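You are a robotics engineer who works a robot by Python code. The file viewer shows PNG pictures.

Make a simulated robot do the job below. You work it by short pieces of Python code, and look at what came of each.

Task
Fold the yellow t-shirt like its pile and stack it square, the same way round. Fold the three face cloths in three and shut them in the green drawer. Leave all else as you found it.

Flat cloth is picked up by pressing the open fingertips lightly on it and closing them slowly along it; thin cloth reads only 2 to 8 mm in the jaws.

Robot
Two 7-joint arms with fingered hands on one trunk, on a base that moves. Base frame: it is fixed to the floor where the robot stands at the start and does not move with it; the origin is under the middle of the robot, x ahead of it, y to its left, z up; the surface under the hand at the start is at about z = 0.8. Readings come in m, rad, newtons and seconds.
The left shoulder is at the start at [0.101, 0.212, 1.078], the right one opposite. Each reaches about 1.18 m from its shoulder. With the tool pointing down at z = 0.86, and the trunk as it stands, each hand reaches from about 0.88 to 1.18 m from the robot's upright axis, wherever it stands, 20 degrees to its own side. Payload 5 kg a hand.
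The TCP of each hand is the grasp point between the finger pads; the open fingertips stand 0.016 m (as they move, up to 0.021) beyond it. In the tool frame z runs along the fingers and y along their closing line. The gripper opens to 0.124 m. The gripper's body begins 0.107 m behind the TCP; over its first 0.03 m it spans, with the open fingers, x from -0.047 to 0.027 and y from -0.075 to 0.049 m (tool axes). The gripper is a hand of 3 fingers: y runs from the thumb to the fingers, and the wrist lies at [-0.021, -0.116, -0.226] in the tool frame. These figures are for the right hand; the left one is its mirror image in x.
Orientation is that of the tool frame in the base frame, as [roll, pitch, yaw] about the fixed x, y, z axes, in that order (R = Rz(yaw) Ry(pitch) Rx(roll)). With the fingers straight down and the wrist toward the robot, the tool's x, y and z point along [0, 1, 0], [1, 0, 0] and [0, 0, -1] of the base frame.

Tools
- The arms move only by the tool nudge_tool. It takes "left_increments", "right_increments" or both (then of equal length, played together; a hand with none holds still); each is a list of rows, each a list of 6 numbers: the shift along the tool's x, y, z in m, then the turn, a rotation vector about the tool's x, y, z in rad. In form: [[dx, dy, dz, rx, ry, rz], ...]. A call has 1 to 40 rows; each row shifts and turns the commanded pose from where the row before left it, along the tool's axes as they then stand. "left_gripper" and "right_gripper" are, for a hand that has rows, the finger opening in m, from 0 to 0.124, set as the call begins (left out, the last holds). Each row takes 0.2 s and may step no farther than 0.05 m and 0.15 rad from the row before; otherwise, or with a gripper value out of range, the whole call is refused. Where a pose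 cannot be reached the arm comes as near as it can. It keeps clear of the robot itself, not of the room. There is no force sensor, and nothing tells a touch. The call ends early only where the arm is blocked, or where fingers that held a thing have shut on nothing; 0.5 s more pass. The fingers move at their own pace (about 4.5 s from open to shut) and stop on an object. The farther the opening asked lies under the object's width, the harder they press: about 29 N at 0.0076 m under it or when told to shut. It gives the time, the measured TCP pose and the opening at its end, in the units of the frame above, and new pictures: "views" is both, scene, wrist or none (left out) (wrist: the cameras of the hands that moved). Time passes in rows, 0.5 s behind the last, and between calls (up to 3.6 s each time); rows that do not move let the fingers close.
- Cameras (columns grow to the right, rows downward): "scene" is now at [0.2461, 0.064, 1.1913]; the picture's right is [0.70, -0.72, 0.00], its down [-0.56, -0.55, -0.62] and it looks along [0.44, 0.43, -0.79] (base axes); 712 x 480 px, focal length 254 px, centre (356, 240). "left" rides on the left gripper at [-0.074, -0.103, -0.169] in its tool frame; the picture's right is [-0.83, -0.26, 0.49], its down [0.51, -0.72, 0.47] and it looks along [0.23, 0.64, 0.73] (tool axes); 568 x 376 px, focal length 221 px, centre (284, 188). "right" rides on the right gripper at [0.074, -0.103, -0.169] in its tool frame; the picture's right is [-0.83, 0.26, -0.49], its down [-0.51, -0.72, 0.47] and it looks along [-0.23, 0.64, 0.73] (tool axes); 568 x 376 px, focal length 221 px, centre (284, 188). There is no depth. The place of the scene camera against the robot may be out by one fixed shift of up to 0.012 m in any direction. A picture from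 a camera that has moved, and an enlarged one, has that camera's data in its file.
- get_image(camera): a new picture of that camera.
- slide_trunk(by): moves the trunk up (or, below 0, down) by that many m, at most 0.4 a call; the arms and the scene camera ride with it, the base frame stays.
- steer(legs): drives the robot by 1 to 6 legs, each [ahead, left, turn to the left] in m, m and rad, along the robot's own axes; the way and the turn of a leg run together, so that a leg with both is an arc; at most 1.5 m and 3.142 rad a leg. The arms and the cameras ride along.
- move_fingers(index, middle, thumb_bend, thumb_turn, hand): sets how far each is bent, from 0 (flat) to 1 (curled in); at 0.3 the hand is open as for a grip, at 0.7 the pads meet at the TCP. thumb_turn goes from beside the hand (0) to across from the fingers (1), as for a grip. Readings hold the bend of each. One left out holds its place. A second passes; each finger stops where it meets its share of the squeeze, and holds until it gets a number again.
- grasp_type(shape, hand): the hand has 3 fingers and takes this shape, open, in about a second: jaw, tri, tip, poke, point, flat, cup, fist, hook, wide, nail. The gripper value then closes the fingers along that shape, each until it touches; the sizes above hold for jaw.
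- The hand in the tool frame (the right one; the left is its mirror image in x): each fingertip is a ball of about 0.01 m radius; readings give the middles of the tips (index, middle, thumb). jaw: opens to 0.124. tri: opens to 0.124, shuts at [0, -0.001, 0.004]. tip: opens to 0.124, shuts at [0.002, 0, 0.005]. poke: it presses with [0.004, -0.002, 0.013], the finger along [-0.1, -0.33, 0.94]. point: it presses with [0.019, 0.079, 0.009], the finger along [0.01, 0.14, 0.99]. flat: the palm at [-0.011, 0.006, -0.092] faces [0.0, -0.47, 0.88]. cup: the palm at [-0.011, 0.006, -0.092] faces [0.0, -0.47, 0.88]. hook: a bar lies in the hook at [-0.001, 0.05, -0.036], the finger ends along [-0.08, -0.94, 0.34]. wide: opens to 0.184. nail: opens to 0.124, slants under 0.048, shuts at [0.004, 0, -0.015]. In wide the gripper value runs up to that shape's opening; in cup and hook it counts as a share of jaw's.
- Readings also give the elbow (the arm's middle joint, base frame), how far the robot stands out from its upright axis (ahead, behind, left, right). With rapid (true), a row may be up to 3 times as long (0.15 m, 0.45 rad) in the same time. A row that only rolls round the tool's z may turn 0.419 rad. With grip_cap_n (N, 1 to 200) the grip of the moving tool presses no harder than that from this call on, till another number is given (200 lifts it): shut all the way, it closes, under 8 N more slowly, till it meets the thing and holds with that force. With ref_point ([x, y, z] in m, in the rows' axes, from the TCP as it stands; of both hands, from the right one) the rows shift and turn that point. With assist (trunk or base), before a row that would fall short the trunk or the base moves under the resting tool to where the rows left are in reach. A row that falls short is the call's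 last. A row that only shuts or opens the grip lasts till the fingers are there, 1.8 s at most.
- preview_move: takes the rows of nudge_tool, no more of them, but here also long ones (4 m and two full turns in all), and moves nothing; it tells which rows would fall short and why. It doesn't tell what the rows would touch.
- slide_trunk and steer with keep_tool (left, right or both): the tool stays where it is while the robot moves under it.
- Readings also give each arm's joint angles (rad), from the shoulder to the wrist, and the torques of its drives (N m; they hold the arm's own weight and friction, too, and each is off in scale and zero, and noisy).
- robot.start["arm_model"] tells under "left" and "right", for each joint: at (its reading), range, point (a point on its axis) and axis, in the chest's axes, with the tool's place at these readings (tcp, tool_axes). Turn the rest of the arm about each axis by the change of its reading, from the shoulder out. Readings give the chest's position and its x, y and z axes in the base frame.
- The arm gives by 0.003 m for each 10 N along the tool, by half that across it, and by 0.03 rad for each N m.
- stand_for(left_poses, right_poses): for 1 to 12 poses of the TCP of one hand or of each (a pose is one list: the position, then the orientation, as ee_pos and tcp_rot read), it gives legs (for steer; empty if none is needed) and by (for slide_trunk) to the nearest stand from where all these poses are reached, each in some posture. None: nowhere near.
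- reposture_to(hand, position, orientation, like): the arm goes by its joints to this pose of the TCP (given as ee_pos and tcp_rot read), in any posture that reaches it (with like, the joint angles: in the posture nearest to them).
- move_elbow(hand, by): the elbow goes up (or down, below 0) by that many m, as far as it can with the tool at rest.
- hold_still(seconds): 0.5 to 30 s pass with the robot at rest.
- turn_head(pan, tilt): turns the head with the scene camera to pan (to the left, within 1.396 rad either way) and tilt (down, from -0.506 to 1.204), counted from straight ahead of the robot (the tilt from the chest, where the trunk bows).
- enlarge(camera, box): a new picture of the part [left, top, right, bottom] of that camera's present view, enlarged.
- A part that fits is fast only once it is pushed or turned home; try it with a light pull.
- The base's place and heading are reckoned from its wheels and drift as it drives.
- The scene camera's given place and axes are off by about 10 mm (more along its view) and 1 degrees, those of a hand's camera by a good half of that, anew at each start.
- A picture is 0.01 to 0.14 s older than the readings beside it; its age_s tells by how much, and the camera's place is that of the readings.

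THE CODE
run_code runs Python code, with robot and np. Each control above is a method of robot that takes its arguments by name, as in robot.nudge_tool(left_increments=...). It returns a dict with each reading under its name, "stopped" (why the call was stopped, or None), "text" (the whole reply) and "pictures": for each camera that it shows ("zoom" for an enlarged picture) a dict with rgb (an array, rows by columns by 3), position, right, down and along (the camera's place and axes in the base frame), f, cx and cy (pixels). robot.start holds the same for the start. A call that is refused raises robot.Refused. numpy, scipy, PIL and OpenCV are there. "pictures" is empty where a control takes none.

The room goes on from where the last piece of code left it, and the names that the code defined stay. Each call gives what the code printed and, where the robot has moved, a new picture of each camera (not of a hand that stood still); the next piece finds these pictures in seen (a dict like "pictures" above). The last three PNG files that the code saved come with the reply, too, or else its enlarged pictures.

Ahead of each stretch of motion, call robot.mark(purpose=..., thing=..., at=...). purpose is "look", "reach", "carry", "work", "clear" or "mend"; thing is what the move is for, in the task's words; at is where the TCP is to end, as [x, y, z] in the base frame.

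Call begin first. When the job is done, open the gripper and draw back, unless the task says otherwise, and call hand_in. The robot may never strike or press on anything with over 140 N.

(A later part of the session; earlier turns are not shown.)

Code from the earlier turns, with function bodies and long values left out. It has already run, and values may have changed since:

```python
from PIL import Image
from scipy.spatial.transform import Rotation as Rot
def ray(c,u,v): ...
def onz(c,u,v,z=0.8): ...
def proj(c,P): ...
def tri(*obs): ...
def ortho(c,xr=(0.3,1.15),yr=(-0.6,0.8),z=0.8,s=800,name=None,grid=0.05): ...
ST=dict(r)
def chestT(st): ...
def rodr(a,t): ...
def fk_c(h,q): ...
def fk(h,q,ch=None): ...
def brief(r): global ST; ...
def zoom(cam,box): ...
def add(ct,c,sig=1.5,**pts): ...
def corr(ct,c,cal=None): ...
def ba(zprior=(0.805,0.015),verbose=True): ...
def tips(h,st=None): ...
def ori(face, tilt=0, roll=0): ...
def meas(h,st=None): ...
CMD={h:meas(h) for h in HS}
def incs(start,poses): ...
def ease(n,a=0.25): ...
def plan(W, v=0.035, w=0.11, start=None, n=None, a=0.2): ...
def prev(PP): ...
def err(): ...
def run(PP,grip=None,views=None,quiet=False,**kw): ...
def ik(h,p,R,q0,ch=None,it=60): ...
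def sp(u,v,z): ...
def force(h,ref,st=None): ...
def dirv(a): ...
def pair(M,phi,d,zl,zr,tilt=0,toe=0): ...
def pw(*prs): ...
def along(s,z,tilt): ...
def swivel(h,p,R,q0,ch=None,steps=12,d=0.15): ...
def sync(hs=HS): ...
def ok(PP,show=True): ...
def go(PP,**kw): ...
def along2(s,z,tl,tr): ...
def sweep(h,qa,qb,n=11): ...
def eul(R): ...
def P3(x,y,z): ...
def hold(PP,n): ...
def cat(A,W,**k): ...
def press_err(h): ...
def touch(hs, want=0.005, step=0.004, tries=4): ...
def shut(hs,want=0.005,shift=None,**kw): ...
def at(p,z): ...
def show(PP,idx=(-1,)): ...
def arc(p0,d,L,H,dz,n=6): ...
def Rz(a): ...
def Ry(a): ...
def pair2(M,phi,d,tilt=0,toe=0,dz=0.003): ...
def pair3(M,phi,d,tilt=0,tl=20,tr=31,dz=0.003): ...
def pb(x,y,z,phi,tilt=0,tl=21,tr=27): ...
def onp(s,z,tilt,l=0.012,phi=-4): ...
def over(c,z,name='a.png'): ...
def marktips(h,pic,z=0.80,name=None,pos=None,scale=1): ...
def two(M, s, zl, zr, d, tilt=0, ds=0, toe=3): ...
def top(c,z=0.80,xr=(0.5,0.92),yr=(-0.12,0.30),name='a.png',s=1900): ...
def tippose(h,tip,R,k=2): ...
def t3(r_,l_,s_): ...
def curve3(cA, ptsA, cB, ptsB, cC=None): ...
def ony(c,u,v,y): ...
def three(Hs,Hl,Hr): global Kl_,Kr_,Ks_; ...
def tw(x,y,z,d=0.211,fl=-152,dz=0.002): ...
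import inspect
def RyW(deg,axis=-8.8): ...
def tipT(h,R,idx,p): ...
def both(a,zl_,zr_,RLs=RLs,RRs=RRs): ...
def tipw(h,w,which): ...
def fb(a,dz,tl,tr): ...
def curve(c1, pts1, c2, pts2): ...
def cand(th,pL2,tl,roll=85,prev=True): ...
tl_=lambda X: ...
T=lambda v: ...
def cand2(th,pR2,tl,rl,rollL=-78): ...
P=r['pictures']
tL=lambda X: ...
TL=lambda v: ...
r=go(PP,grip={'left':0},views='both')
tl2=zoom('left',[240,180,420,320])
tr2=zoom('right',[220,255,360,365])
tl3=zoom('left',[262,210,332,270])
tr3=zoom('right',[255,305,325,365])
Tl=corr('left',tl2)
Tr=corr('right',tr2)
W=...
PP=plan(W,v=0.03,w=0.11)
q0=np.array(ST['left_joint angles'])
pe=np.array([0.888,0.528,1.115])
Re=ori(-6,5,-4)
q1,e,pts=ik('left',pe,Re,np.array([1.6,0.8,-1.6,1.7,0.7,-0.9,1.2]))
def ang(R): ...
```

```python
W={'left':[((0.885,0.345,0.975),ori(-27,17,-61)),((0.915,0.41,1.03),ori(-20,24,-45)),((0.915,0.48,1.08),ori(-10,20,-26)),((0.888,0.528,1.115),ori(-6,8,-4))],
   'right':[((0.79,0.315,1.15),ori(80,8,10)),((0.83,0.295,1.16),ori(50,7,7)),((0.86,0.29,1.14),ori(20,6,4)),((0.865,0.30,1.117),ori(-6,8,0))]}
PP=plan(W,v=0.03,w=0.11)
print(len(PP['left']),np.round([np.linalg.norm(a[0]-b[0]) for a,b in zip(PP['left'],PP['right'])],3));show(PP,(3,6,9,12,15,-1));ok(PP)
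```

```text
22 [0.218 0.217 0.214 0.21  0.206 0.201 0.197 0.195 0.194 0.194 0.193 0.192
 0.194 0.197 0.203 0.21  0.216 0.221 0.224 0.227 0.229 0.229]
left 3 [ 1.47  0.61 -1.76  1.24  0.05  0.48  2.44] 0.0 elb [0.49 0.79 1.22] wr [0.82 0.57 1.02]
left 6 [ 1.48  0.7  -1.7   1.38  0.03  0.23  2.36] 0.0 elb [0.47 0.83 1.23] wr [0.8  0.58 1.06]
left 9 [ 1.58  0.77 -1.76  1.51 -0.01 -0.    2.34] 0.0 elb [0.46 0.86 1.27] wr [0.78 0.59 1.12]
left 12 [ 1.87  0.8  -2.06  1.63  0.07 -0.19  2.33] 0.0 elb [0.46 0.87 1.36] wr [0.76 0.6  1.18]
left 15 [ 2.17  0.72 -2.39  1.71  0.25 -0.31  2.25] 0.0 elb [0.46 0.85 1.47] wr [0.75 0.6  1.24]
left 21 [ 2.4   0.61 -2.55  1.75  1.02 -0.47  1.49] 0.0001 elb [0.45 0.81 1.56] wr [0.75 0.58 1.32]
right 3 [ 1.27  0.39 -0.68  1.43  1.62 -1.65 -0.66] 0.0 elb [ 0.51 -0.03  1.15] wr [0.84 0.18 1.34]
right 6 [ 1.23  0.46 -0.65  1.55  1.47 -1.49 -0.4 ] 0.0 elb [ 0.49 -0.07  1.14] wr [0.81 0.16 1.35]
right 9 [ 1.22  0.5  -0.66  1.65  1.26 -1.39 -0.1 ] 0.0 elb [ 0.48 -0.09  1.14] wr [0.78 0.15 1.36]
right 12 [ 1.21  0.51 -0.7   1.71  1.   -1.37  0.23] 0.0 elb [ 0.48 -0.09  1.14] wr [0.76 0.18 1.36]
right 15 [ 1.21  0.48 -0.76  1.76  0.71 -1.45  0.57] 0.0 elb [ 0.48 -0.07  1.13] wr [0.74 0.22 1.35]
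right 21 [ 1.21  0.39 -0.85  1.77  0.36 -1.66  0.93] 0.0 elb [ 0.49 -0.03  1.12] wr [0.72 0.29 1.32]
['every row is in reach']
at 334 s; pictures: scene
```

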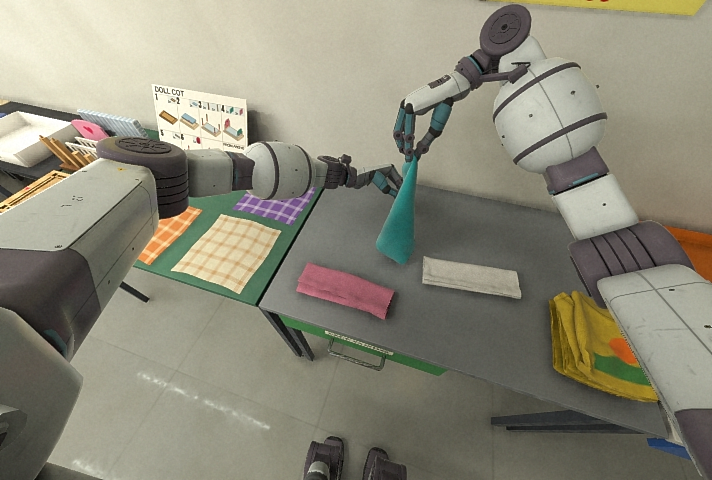

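```python
from scipy.optimize import least_squares
def jpath(h,q0,q1,pos):
    out=[];n=len(pos)
    for i,p in enumerate(pos):
        qq=q0+(q1-q0)*(i+1)/n
        def f(d):
            q=qq.copy();q[:4]+=d;return np.concatenate([(fk(h,q)[0]-p)*100,d*[.5,.5,1.5,.3]])
        d=least_squares(f,np.zeros(4)).x;q=qq.copy();q[:4]+=d
        o=fk(h,q);out.append((np.array(p),o[1]));print(q.round(2),ang(o[1]),o[2][3].round(2))
    return out
q1,e,pts=ik('left',pe,ori(-6,8,-4),np.array([1.6,0.8,-1.55,1.7,0.7,-0.9,1.2]))
WL=jpath('left',q0,q1,[(0.875,0.335,0.965),(0.90,0.375,1.0),(0.915,0.42,1.035),(0.915,0.465,1.07),(0.905,0.505,1.10),pe])
WR=[((0.782,0.32,1.148),ori(88,8,11)),((0.80,0.308,1.155),ori(70,8,9)),((0.825,0.297,1.158),ori(50,8,7)),((0.848,0.292,1.148),ori(30,8,4)),((0.861,0.294,1.13),ori(10,8,2)),((0.865,0.30,1.117),ori(-6,8,0))]
PP=plan({'left':WL,'right':WR},v=0.03,w=0.11)
print(len(PP['left']),np.round([np.linalg.norm(a[0]-b[0]) for a,b in zip(PP['left'],PP['right'])],3));show(PP,(3,6,9,12,15,-1));ok(PP)
```

```text
[ 1.48  0.65 -1.77  1.31  0.19  0.37  2.24] [-30.4  17.5 -61. ] [0.49 0.81 1.22]
[ 1.52  0.74 -1.73  1.46  0.34  0.1   1.99] [-25.3  23.3 -51.6] [0.46 0.85 1.25]
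[ 1.57  0.82 -1.69  1.59  0.49 -0.17  1.74] [-17.5  23.5 -40.8] [0.45 0.87 1.27]
[ 1.63  0.88 -1.65  1.69  0.64 -0.44  1.49] [-10.8  21.  -29. ] [0.43 0.89 1.3 ]
[ 1.69  0.91 -1.6   1.75  0.79 -0.7   1.24] [ -6.5  16.2 -16.4] [0.42 0.9  1.32]
[ 1.74  0.88 -1.56  1.75  0.94 -0.97  0.99] [-6.  8. -4.] [0.44 0.89 1.33]
22 [0.218 0.216 0.213 0.209 0.204 0.2   0.197 0.195 0.195 0.196 0.196 0.196
 0.198 0.201 0.206 0.211 0.216 0.222 0.225 0.228 0.229 0.229]
left 3 [ 1.45  0.63 -1.73  1.27  0.04  0.43  2.39] 0.0 elb [0.49 0.8  1.21] wr [0.81 0.57 1.03]
left 6 [ 1.48  0.73 -1.68  1.44  0.01  0.14  2.31] 0.0 elb [0.46 0.84 1.23] wr [0.79 0.58 1.08]
left 9 [ 1.64  0.79 -1.82  1.56  0.   -0.09  2.31] 0.0 elb [0.46 0.86 1.29] wr [0.77 0.59 1.13]
left 12 [ 1.92  0.8  -2.11  1.67  0.12 -0.26  2.27] 0.0 elb [0.46 0.87 1.38] wr [0.75 0.6  1.19]
left 15 [ 2.21  0.71 -2.42  1.73  0.34 -0.35  2.17] 0.0 elb [0.46 0.84 1.48] wr [0.74 0.6  1.25]
left 21 [ 2.4   0.61 -2.55  1.75  1.02 -0.47  1.49] 0.0002 elb [0.45 0.81 1.56] wr [0.75 0.58 1.32]
right 3 [ 1.27  0.39 -0.67  1.43  1.63 -1.65 -0.66] 0.0 elb [ 0.51 -0.03  1.15] wr [0.84 0.18 1.35]
right 6 [ 1.23  0.46 -0.65  1.56  1.48 -1.49 -0.4 ] 0.0 elb [ 0.49 -0.07  1.14] wr [0.81 0.15 1.36]
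right 9 [ 1.2   0.51 -0.66  1.67  1.26 -1.38 -0.1 ] 0.0 elb [ 0.47 -0.09  1.14] wr [0.77 0.15 1.36]
right 12 [ 1.19  0.52 -0.69  1.75  0.98 -1.35  0.24] 0.0 elb [ 0.47 -0.09  1.14] wr [0.75 0.18 1.36]
right 15 [ 1.19  0.48 -0.75  1.79  0.67 -1.44  0.57] 0.0 elb [ 0.48 -0.07  1.13] wr [0.73 0.22 1.34]
right 21 [ 1.2   0.38 -0.83  1.77  0.35 -1.67  0.92] 0.0 elb [ 0.49 -0.03  1.12] wr [0.72 0.29 1.32]
['every row is in reach']
at 334 s; pictures: scene
```

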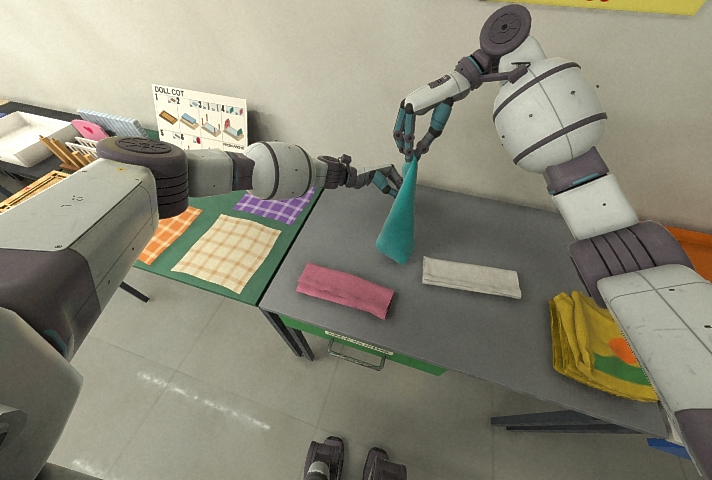

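```python
def simq(h,path):
    q=np.array(ST[h+'_joint angles']);Q=[]
    for p,R in path:
        q,e,pts=ik(h,p,R,q);Q.append(np.r_[q,e,pts[3][2]])
    return np.array(Q)
posL=[(0.875,0.35,0.97),(0.90,0.42,1.02),(0.905,0.49,1.075),pe]
WR=[((0.79,0.315,1.15),ori(80,8,10)),((0.83,0.295,1.16),ori(50,7,7)),((0.86,0.29,1.14),ori(20,6,4)),((0.865,0.30,1.117),ori(-6,8,0))]
for o in[[(-15,15,-62),(5,20,-48),(12,15,-24)],[(-10,10,-64),(15,15,-50),(18,12,-24)],[(-12,20,-62),(5,30,-45),(10,22,-22)],[(-5,5,-64),(22,8,-50),(22,8,-22)],[(-20,25,-60),(-5,35,-42),(2,28,-20)]]:
    WL=[(p,ori(*a)) for p,a in zip(posL,o+[(-6,8,-4)])]
    PP=plan({'left':WL,'right':WR},v=0.03,w=0.11);Q=simq('left',PP['left'])
    print(o,len(Q),Q[-1].round(2),'max q7',Q[:,6].max().round(2),'step',np.abs(np.diff(Q[:,:7],axis=0)).max().round(2))
```

```text
[(-15, 15, -62), (5, 20, -48), (12, 15, -24)] 23 [ 2.02  0.84 -1.95  1.75  1.   -0.8   1.14  0.    1.42] max q7 2.49 step 0.16
[(-10, 10, -64), (15, 15, -50), (18, 12, -24)] 24 [ 1.97  0.85 -1.88  1.75  0.99 -0.83  1.11  0.    1.4 ] max q7 2.49 step 0.15
[(-12, 20, -62), (5, 30, -45), (10, 22, -22)] 25 [ 1.71  0.88 -1.53  1.75  0.94 -0.99  0.98  0.    1.33] max q7 2.49 step 0.15
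[(-5, 5, -64), (22, 8, -50), (22, 8, -22)] 24 [ 2.08  0.83 -2.03  1.75  1.01 -0.77  1.17  0.    1.44] max q7 2.49 step 0.15
[(-20, 25, -60), (-5, 35, -42), (2, 28, -20)] 24 [ 1.74  0.88 -1.57  1.75  0.94 -0.97  0.99  0.    1.34] max q7 2.49 step 0.17
at 334 s; pictures: none, as the robot has not moved
```

```python
WL=[(p,ori(*a)) for p,a in zip(posL,[(-12,20,-62),(5,30,-45),(8,22,-22),(-6,8,-4)])]
PP=plan({'left':WL,'right':WR},v=0.03,w=0.11)
print(np.round([np.linalg.norm(a[0]-b[0]) for a,b in zip(PP['left'],PP['right'])],3))
robot.mark(purpose='work',thing='teal face cloth',at=[0.876,0.415,1.116])
r=go(hold(PP,1),views='both')
P=r['pictures'];three(P['scene'],P['left'],P['right'])
```

```text
[0.219 0.218 0.217 0.215 0.212 0.209 0.205 0.202 0.199 0.198 0.198 0.199
 0.2   0.201 0.203 0.206 0.211 0.216 0.22  0.224 0.226 0.228 0.229 0.229
 0.229]
t 339.0 stopped None
left [0.8874, 0.5282, 1.1144] [3.0, 0.073, 1.466] w 0.0 q [1.695, 0.88, -1.515, 1.752, 0.93, -0.988, 0.976] elb [0.4341, 0.8941, 1.325]
right [0.8648, 0.2994, 1.1177] [2.998, 0.007, 1.467] w 0.0 q [1.201, 0.382, -0.84, 1.773, 0.346, -1.67, 0.916] elb [0.4921, -0.0292, 1.1218]
chest [0.0831, 0.3371, 1.3595] [0.9755, -0.0002, -0.22] base [0.0796, 0.3342, 0.001] trunk [-0.537, 0.026]
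left err mm [-0.6  0.2 -0.6] deg [-0.2 -0.1  0. ] tq [57.98, 5.5, 11.9, -1.89, -1.6, 0.97, -0.4] tips [[-0.0098, 0.0058, 0.0061], [0.0149, -0.0038, 0.0012], [0.0003, -0.0087, 0.0044]]
right err mm [-0.2 -0.6  0.7] deg [-0.4 -0.2  0.1] tq [43.67, 2.79, 16.04, 8.21, -1.03, 0.66, -0.08] tips [[0.0093, 0.0062, 0.005], [-0.0165, 0.0059, 0.0054], [-0.0003, -0.009, 0.0038]]
at 339 s; pictures: scene, right, left, a.png, b.png, c.png
```

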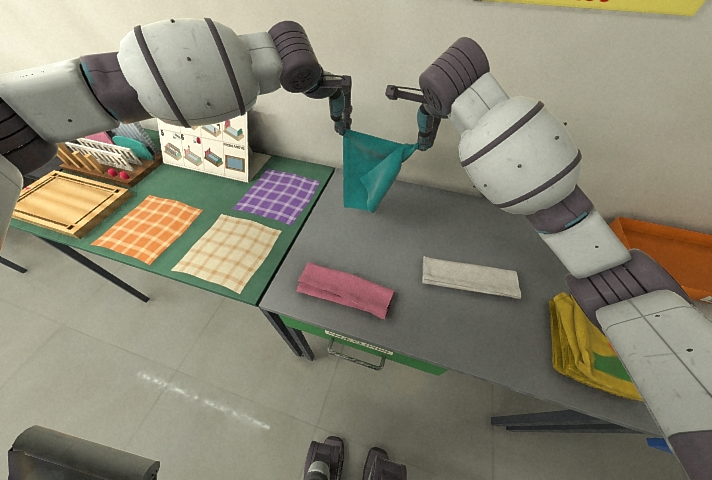

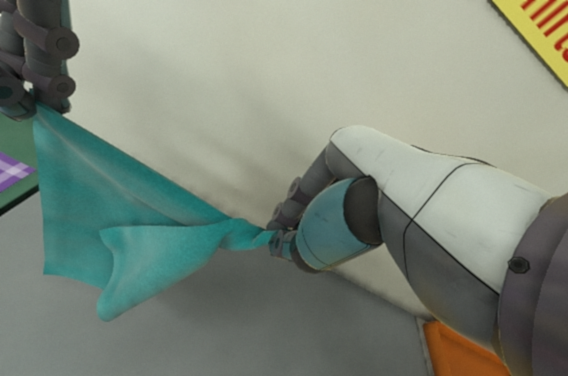

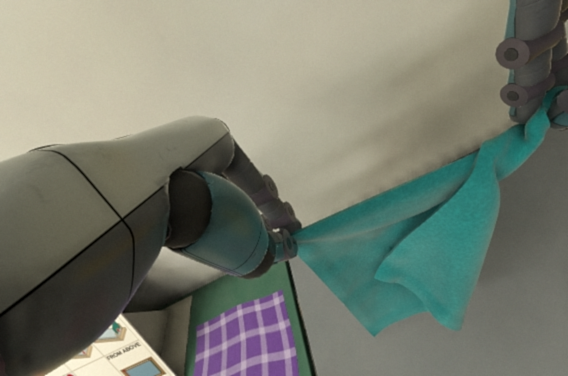

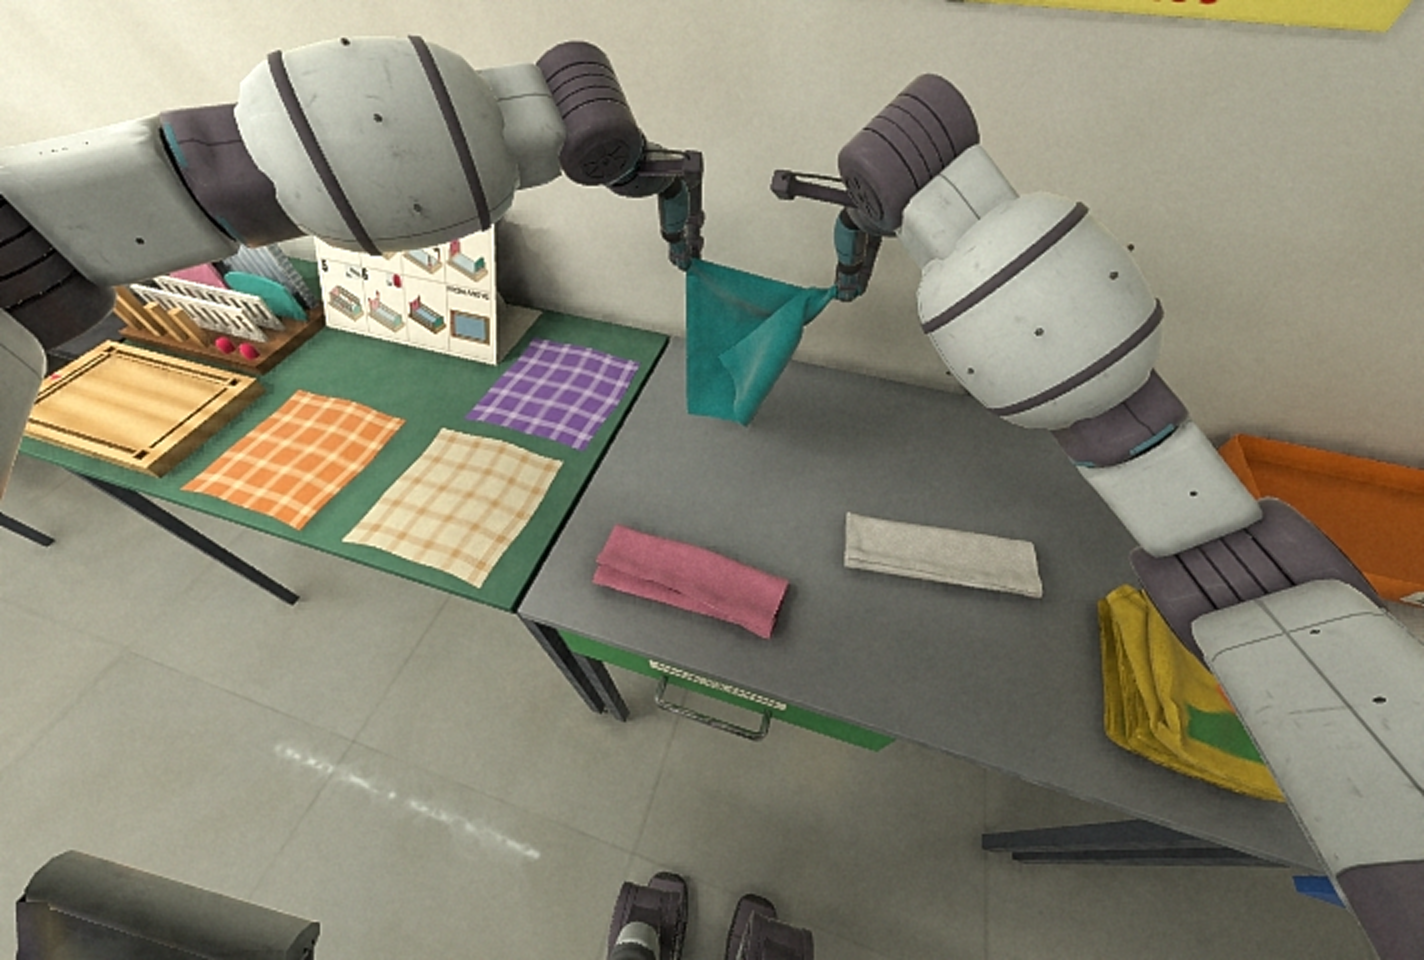

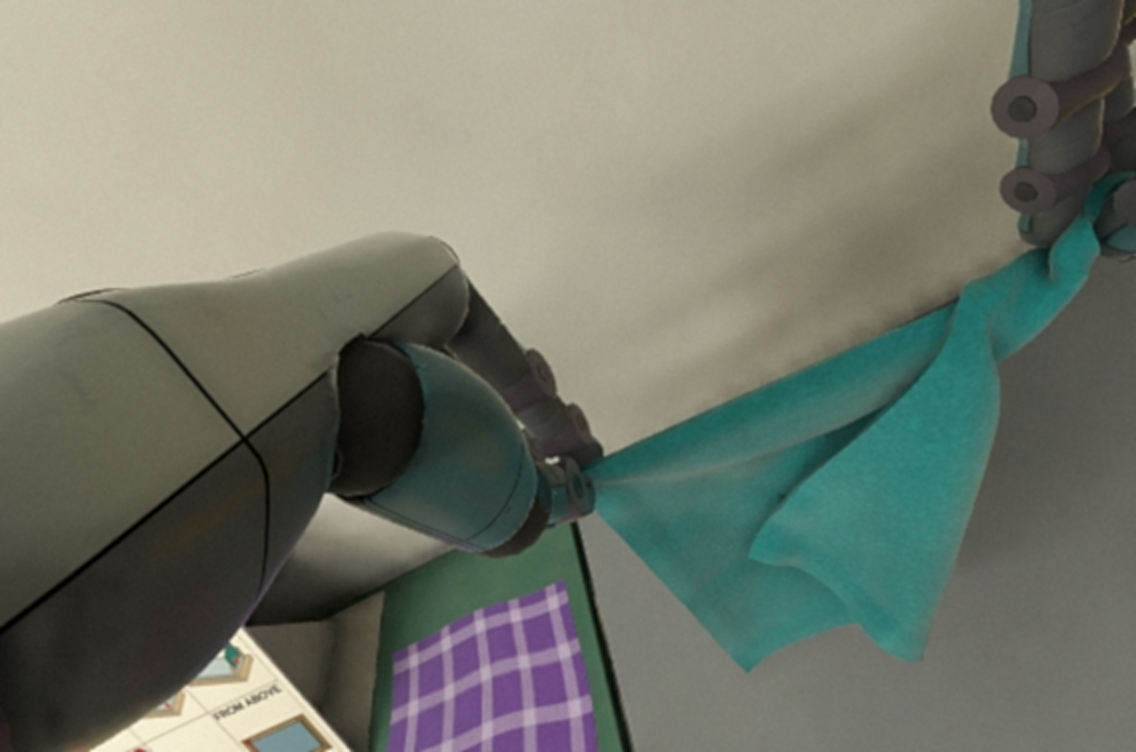

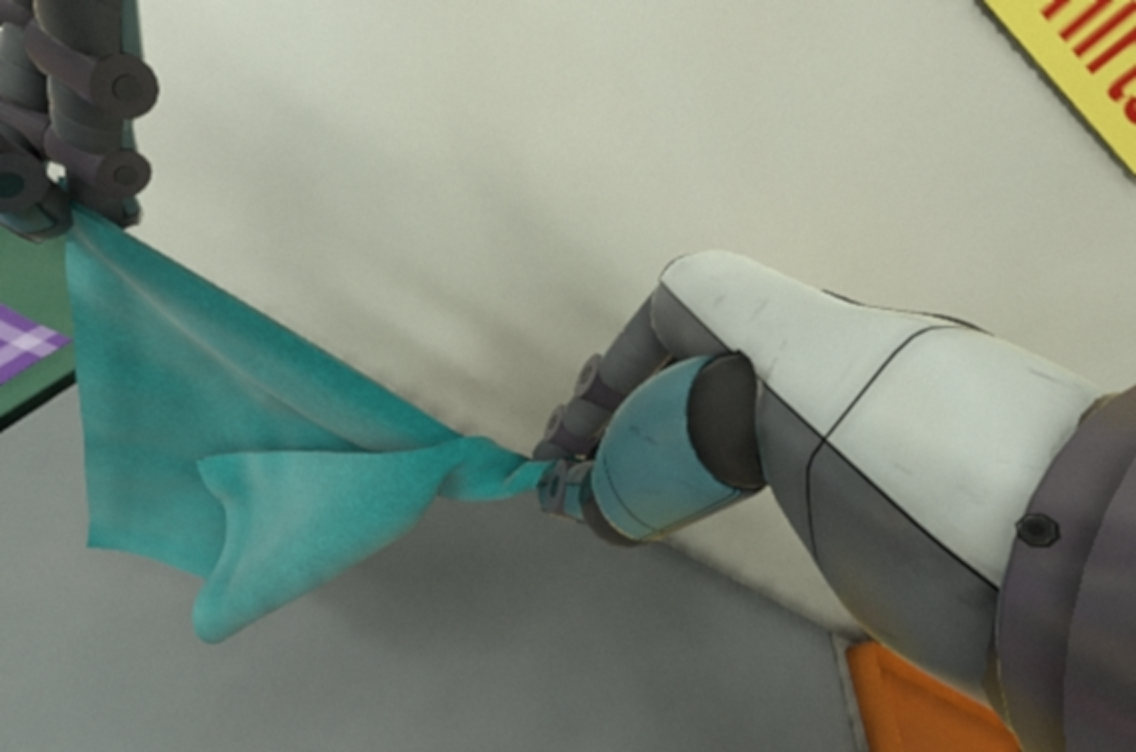

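```python
W={'left':[((0.875,0.52,1.16),ori(0,8,14)),((0.86,0.50,1.19),ori(8,8,34))],
   'right':[((0.845,0.345,1.045),ori(-20,4,32)),((0.82,0.405,0.99),ori(-35,0,66))]}
PP=plan(W,v=0.03,w=0.11)
print(len(PP['left']),np.round([np.linalg.norm(a[0]-b[0]) for a,b in zip(PP['left'],PP['right'])],3));show(PP);ok(PP)
z1=zoom('right',[170,190,310,280]);Image.fromarray(z1['rgb']).save('a.png')
z2=zoom('scene',[335,115,445,225]);Image.fromarray(z2['rgb']).save('b.png')
```

```text
15 [0.228 0.225 0.22  0.216 0.213 0.212 0.211 0.212 0.213 0.215 0.217 0.22
 0.223 0.224 0.225]
left 14 [ 1.92  0.56 -1.7   1.74  0.75 -1.72  1.02] 0.0 elb [0.52 0.77 1.4 ] wr [0.73 0.38 1.37]
right 14 [ 0.5   0.18 -0.55  1.87 -0.15 -0.84  1.76] 0.0001 elb [0.26 0.06 0.91] wr [0.6  0.3  1.06]
['every row is in reach']
at 340 s; pictures: scene, a.png, b.png
```

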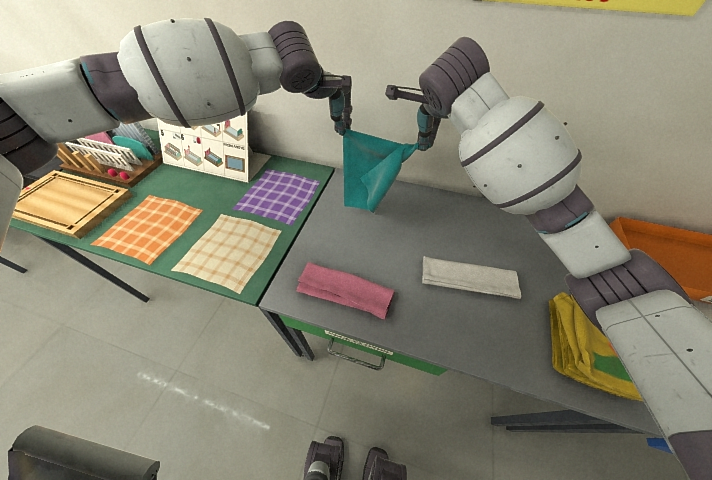

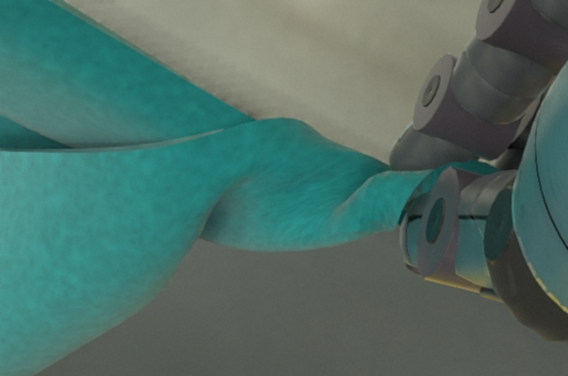

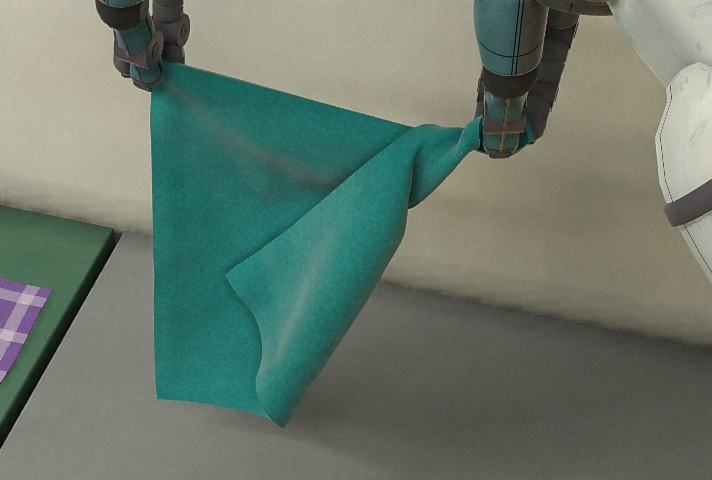

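```python
robot.mark(purpose='mend',thing='teal face cloth',at=[0.77,0.33,0.97])
A=plan({'left':[((0.88,0.52,1.15),ori(-2,8,10))],'right':[((0.858,0.315,1.095),ori(-12,6,14))]},n=5,a=0.05)
B=cat(A,{'left':[((0.868,0.505,1.175),ori(4,8,24)),((0.86,0.49,1.18),ori(8,8,34))],'right':[((0.815,0.29,1.04),ori(-24,3,40)),((0.76,0.32,0.97),ori(-35,0,70))]},v=0.03,w=0.11)
show(B)
r=go(hold(B,3),grip={'right':0.04},views='both')
P=r['pictures'];three(P['scene'],P['left'],P['right'])
```

```text
left 16 [ 1.91  0.54 -1.7   1.73  0.74 -1.73  1.03] 0.0 elb [0.53 0.77 1.4 ] wr [0.73 0.37 1.36]
right 16 [ 0.29  0.29 -0.41  2.02 -0.05 -0.7   1.71] 0.0001 elb [0.17 0.   0.9 ] wr [0.54 0.21 1.03]
t 344.4 stopped None
left [0.8594, 0.4905, 1.1792] [3.001, -0.591, 1.711] w 0.0 q [1.911, 0.546, -1.709, 1.738, 0.742, -1.723, 1.04] elb [0.528, 0.767, 1.4]
right [0.7599, 0.3189, 0.9698] [3.137, -1.218, 0.968] w 0.0415 q [0.297, 0.297, -0.415, 2.018, -0.051, -0.698, 1.714] elb [0.1688, -0.0011, 0.8969]
chest [0.0834, 0.337, 1.3592] [0.9752, -0.0001, -0.2214] base [0.0796, 0.3342, 0.001] trunk [-0.537, 0.026]
left err mm [-0.6  0.5 -0.8] deg [-0.1 -0.1  0. ] tq [64.85, 0.78, 11.08, -3.74, -2.21, 0.05, -0.28] tips [[-0.0098, 0.0058, 0.0061], [0.0149, -0.0038, 0.0012], [0.0003, -0.0087, 0.0044]]
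right err mm [-0.1 -1.1 -0.2] deg [-0.2  0.   0.2] tq [21.46, 2.81, 5.08, 15.87, -0.42, 1.85, -0.23] tips [[0.0079, 0.0296, 0.0043], [-0.0163, 0.0305, 0.0048], [-0.0004, -0.0324, 0.0031]]
at 345 s; pictures: scene, right, left, a.png, b.png, c.png
```

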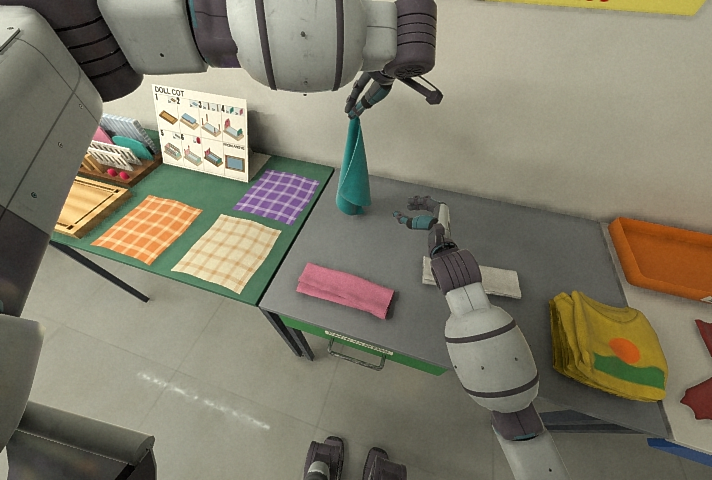

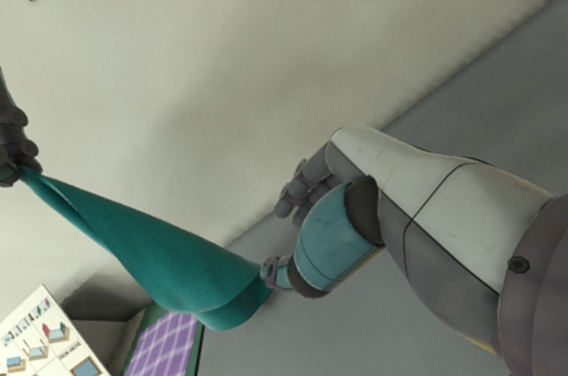

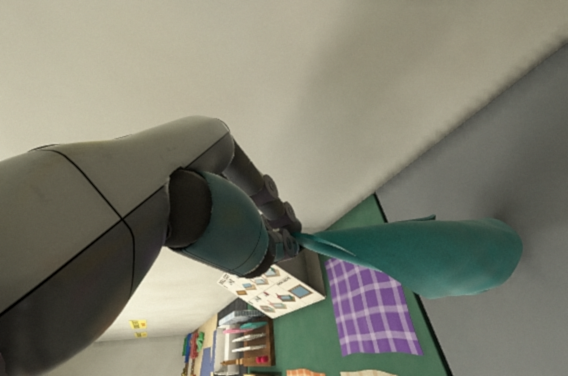

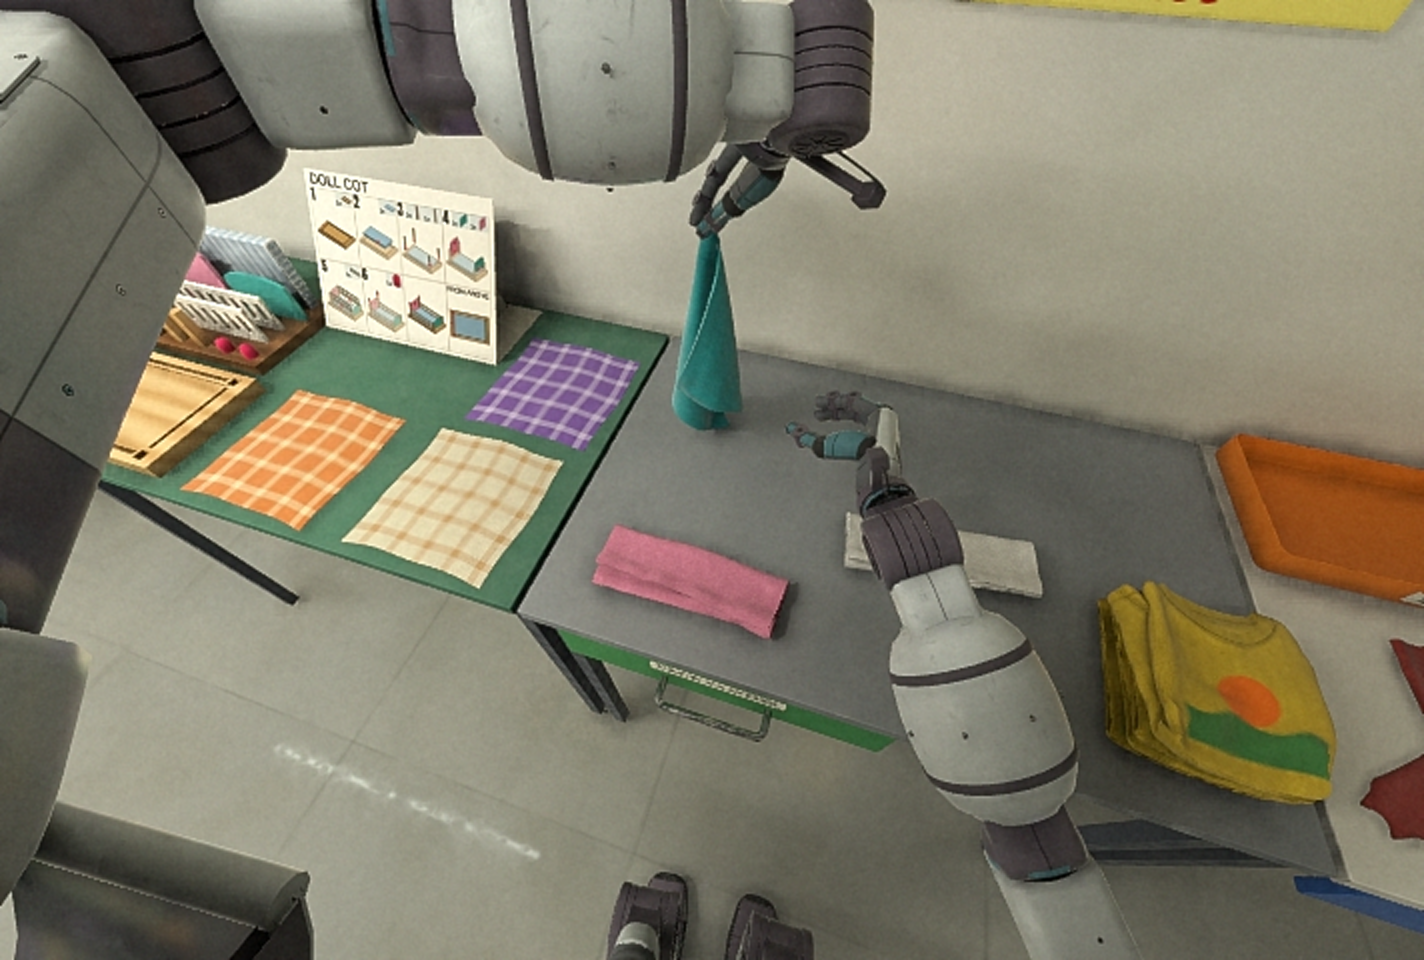

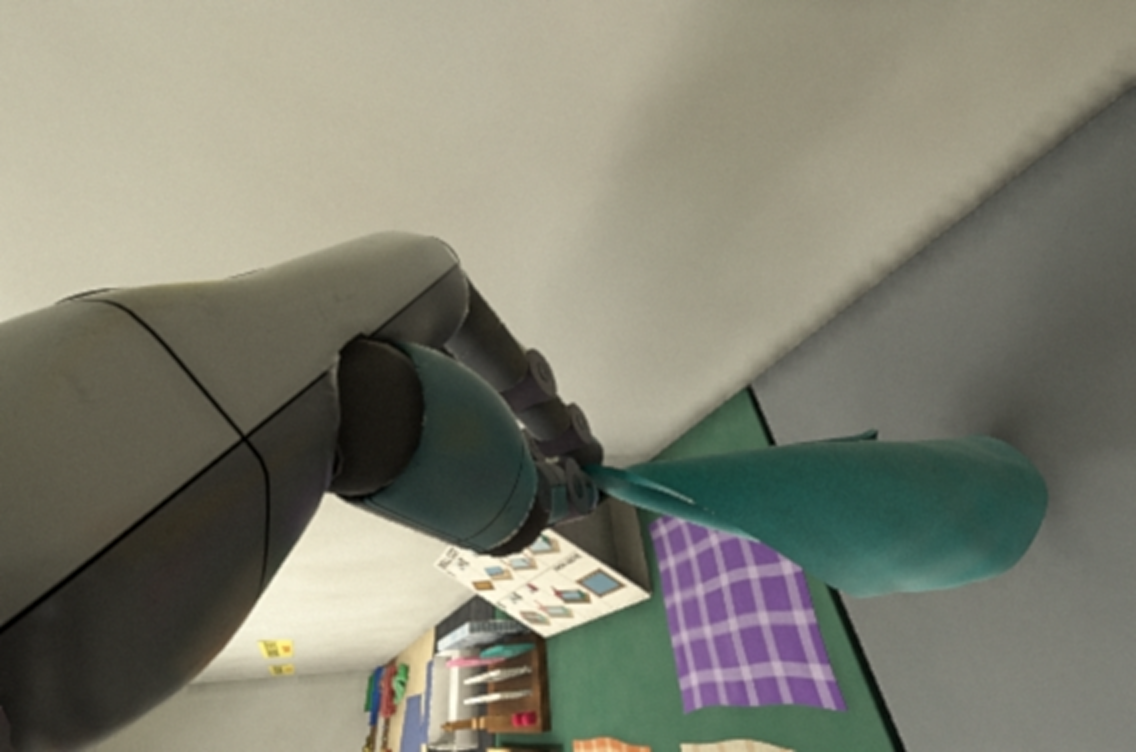

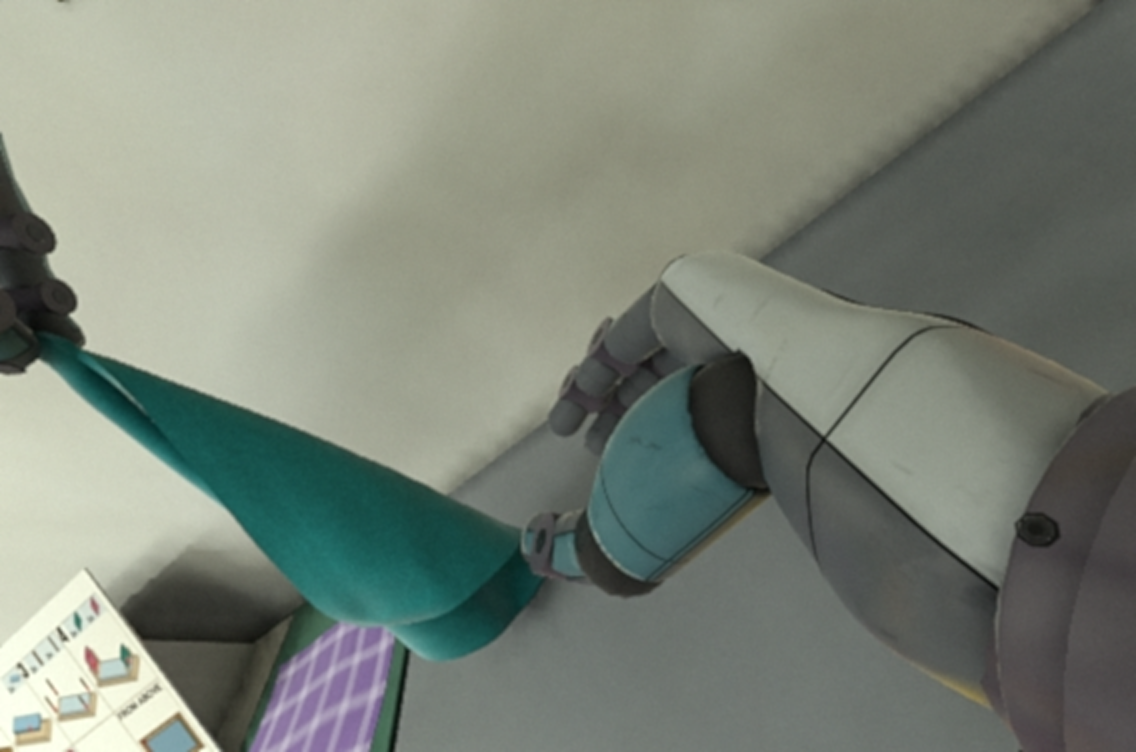

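```python
Hs=robot.get_image(camera='scene')['pictures']['scene'];Hl=robot.get_image(camera='left')['pictures']['left'];Hr=robot.get_image(camera='right')['pictures']['right']
three(Hs,Hl,Hr)
ts2=zoom('scene',[290,105,420,225]);Image.fromarray(ts2['rgb']).save('a.png')
tl2=zoom('left',[285,170,535,330]);Image.fromarray(tl2['rgb']).save('b.png')
tr2=zoom('right',[0,150,290,350]);Image.fromarray(tr2['rgb']).save('c.png')
```

```text
at 347 s; pictures: a.png, b.png, c.png
```

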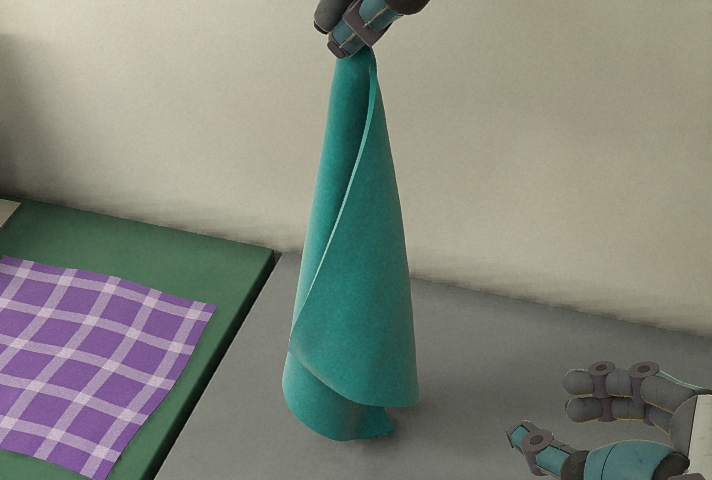

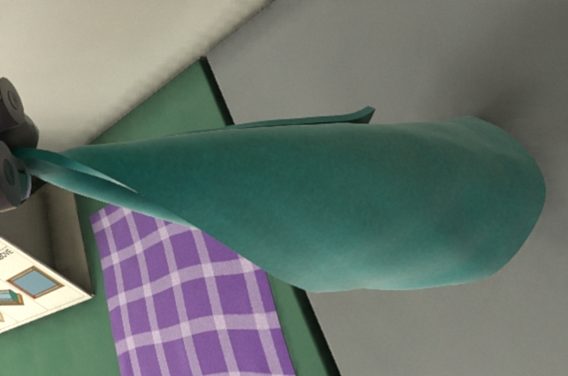

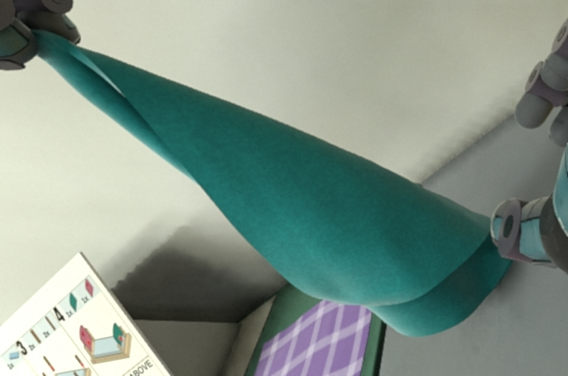

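```python
Ts=corr('scene',ts2);Tl=corr('left',tl2);Tr=corr('right',tr2)
pin=tips('left')[[0,2]].mean(0);print(pin)
def onsphere(c,u,v,ctr,rad):
    p,d=ray(c,u,v);b=d@(p-ctr);t=-b+np.sqrt(b*b-(p-ctr)@(p-ctr)+rad**2);return p+t*d
for rad in(0.25,0.265,0.275): print(rad,onsphere(Tl,374,108,pin,rad).round(3),onsphere(Tl,320,291,pin,rad).round(3),onsphere(Ts,290,347,pin,rad).round(3))
print('B?',tri((Tl,320,291),(Ts,290,347)))
print('outer bottom');[print(x) for x in curve(Ts,[(310,370),(340,395),(375,405),(410,406)],Tl,[(320,291),(350,288),(420,290),(490,275),(530,240),(545,190),(525,145),(480,118)])]
print('outer bottom R');[print(x) for x in curve(Ts,[(310,370),(340,395),(375,405),(410,406)],Tr,[(250,245),(320,298),(380,303),(440,280),(490,230)])]
print(Tl['position'])
```

```text
[0.85883748 0.48947663 1.17206811]
0.25 [0.908 0.461 0.929] [0.83  0.549 0.931] [0.83  0.535 0.928]
0.265 [0.914 0.466 0.914] [0.833 0.558 0.917] [0.847 0.54  0.912]
0.275 [0.918 0.47  0.904] [0.835 0.564 0.908] [0.857 0.543 0.902]
B? (array([0.82674521, 0.53861148, 0.93648954]), [0.0062, 0.0062])
outer bottom
(array([0.8213, 0.517 , 0.9144]), 0.0001, array([393., 289.]))
(array([0.8175, 0.4911, 0.8946]), 0.0002, array([462., 281.]))
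(array([0.824 , 0.4629, 0.8826]), 0.0001, array([518., 251.]))
(array([0.8729, 0.4396, 0.8374]), 0.0, array([530., 157.]))
outer bottom R
(array([0.8154, 0.5154, 0.9202]), 0.0, array([361., 301.]))
(array([0.8292, 0.494 , 0.8828]), 0.0, array([419., 288.]))
(array([0.8028, 0.459 , 0.9043]), 0.0, array([431., 283.]))
(array([0.7439, 0.4228, 0.9694]), 0.0, array([390., 299.]))
[0.76622876 0.33775831 1.26209495]
at 347 s; pictures: none, as the robot has not moved
```

```python
th=-50;pL2=np.array([0.85,0.475,1.183]);Rth=Rot.from_euler('z',th,degrees=True).as_matrix()
C1=pL2+Rth@(np.array([0.916,0.468,0.908])-meas('left')[0]);print(C1)
Rg=ori(-42,0,76);pre=C1+[0,0,0.035]-0.085*dirv(48)+0.015*dirv(-42)
W={'left':[((0.855,0.483,1.20),ori(-18,8,34)),(pL2,ori(-42,8,34))],'right':[((CMD['right'][0]+pre)/2,ori(-39,0,73)),(pre,Rg)]}
PP=plan(W,v=0.02,w=0.10);print(len(PP['left']));show(PP)
robot.mark(purpose='mend',thing='teal face cloth',at=(C1+[0.01,0.01,0.02]).round(3).tolist())
r=go(hold(PP,2),grip={'right':0.035},views='both')
P=r['pictures'];three(P['scene'],P['left'],P['right'])
ts2=zoom('scene',[320,130,450,240]);Image.fromarray(ts2['rgb']).save('a.png')
tl2=zoom('left',[380,140,568,300]);Image.fromarray(tl2['rgb']).save('b.png')
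tr2=zoom('right',[110,170,330,330]);Image.fromarray(tr2['rgb']).save('c.png')
```

```text
[0.86914578 0.41717916 0.9118    ]
11
left 10 [ 1.92  0.83 -1.71  1.95  0.78 -0.99  0.43] 0.0001 elb [0.45 0.88 1.4 ] wr [0.68 0.5  1.37]
right 10 [ 0.32  0.07 -0.34  1.81 -0.27 -0.53  1.78] 0.0 elb [0.18 0.1  0.88] wr [0.59 0.25 0.98]
t 349.9 stopped None
left [0.8493, 0.4749, 1.1822] [3.0, -0.598, 0.841] w 0.0 q [1.925, 0.834, -1.712, 1.958, 0.775, -0.99, 0.435] elb [0.448, 0.8791, 1.396]
right [0.8233, 0.343, 0.9469] [3.104, -1.325, 0.875] w 0.0355 q [0.367, 0.183, -0.452, 1.808, -0.379, -0.569, 2.014] elb [0.202, 0.0541, 0.8911]
chest [0.0832, 0.3369, 1.3594] [0.9754, -0.0001, -0.2206] base [0.0796, 0.3342, 0.001] trunk [-0.537, 0.026]
left err mm [-0.7 -0.1 -0.8] deg [ 0.1 -0.2  0.1] tq [55.78, -1.07, 11.76, -3.9, -1.38, 1.05, -0.25] tips [[-0.0098, 0.0058, 0.0061], [0.0149, -0.0038, 0.0012], [0.0012, -0.0086, 0.0031]]
right err mm [-0.1 -1.   0.1] deg [-0.4 -0.3  0. ] tq [23.87, -1.33, 4.35, 17.29, -0.42, 1.57, -0.02] tips [[0.0082, 0.0271, 0.0053], [-0.0161, 0.0274, 0.0054], [-0.0004, -0.0276, 0.0038]]
at 351 s; pictures: scene, right, left, a.png, b.png, c.png
```

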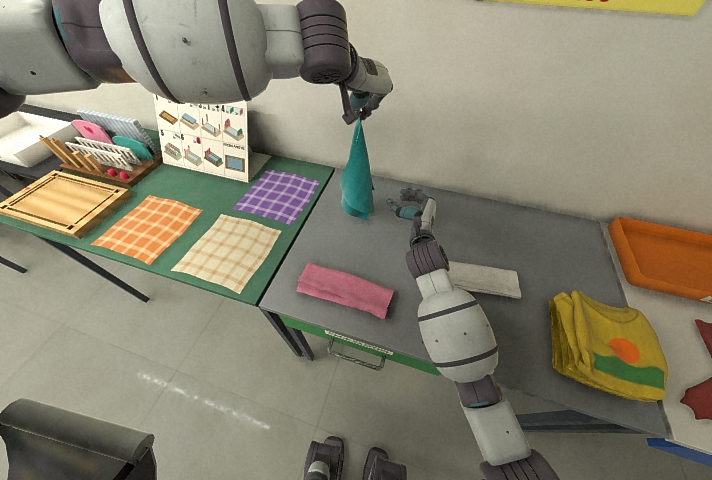

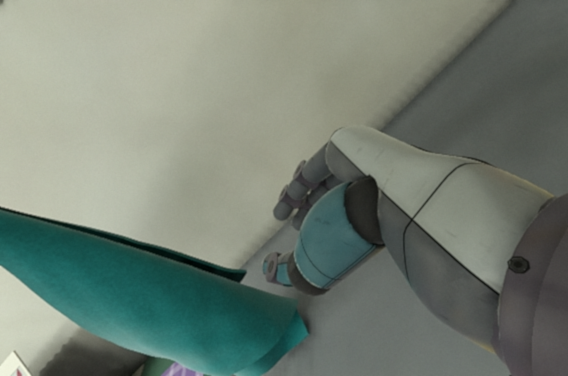

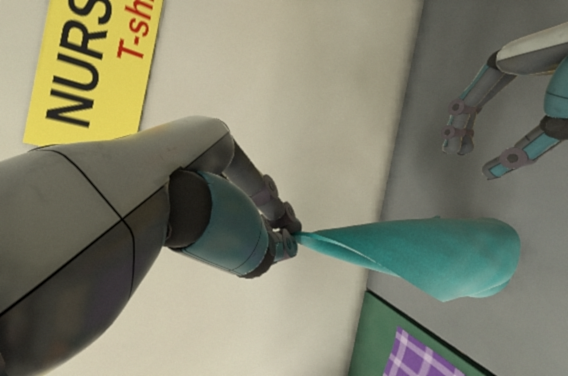

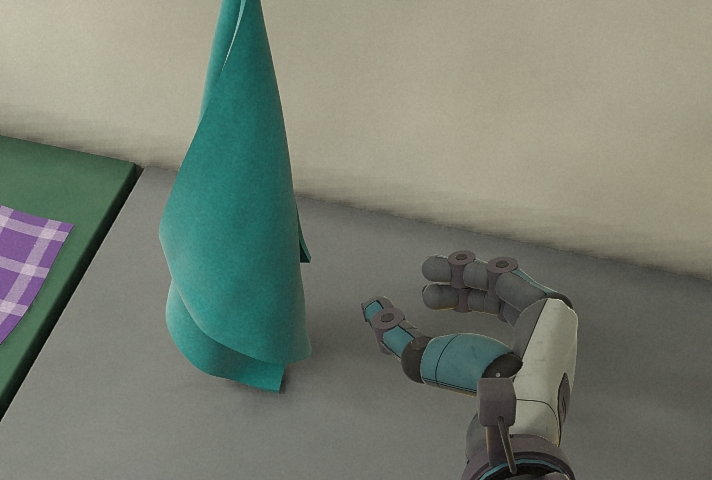

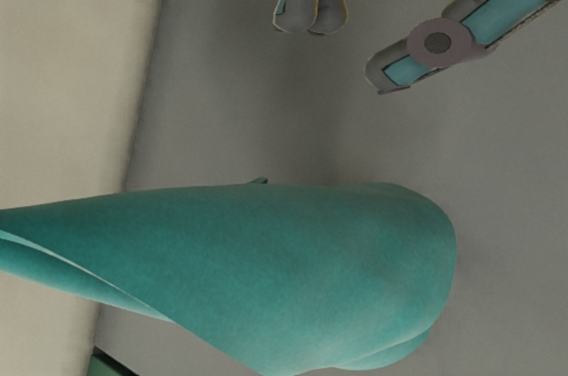

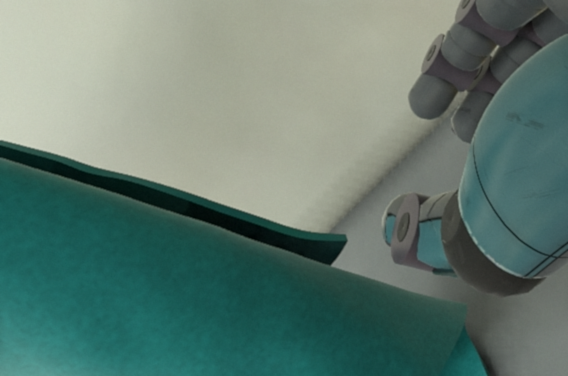

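```python
ts2=zoom('scene',[320,130,450,240]);Image.fromarray(ts2['rgb']).save('a.png')
tl2=zoom('left',[380,110,568,270]);Image.fromarray(tl2['rgb']).save('b.png')
tr2=zoom('right',[110,170,330,330]);Image.fromarray(tr2['rgb']).save('c.png')
```

```text
at 351 s; pictures: a.png, b.png, c.png
```

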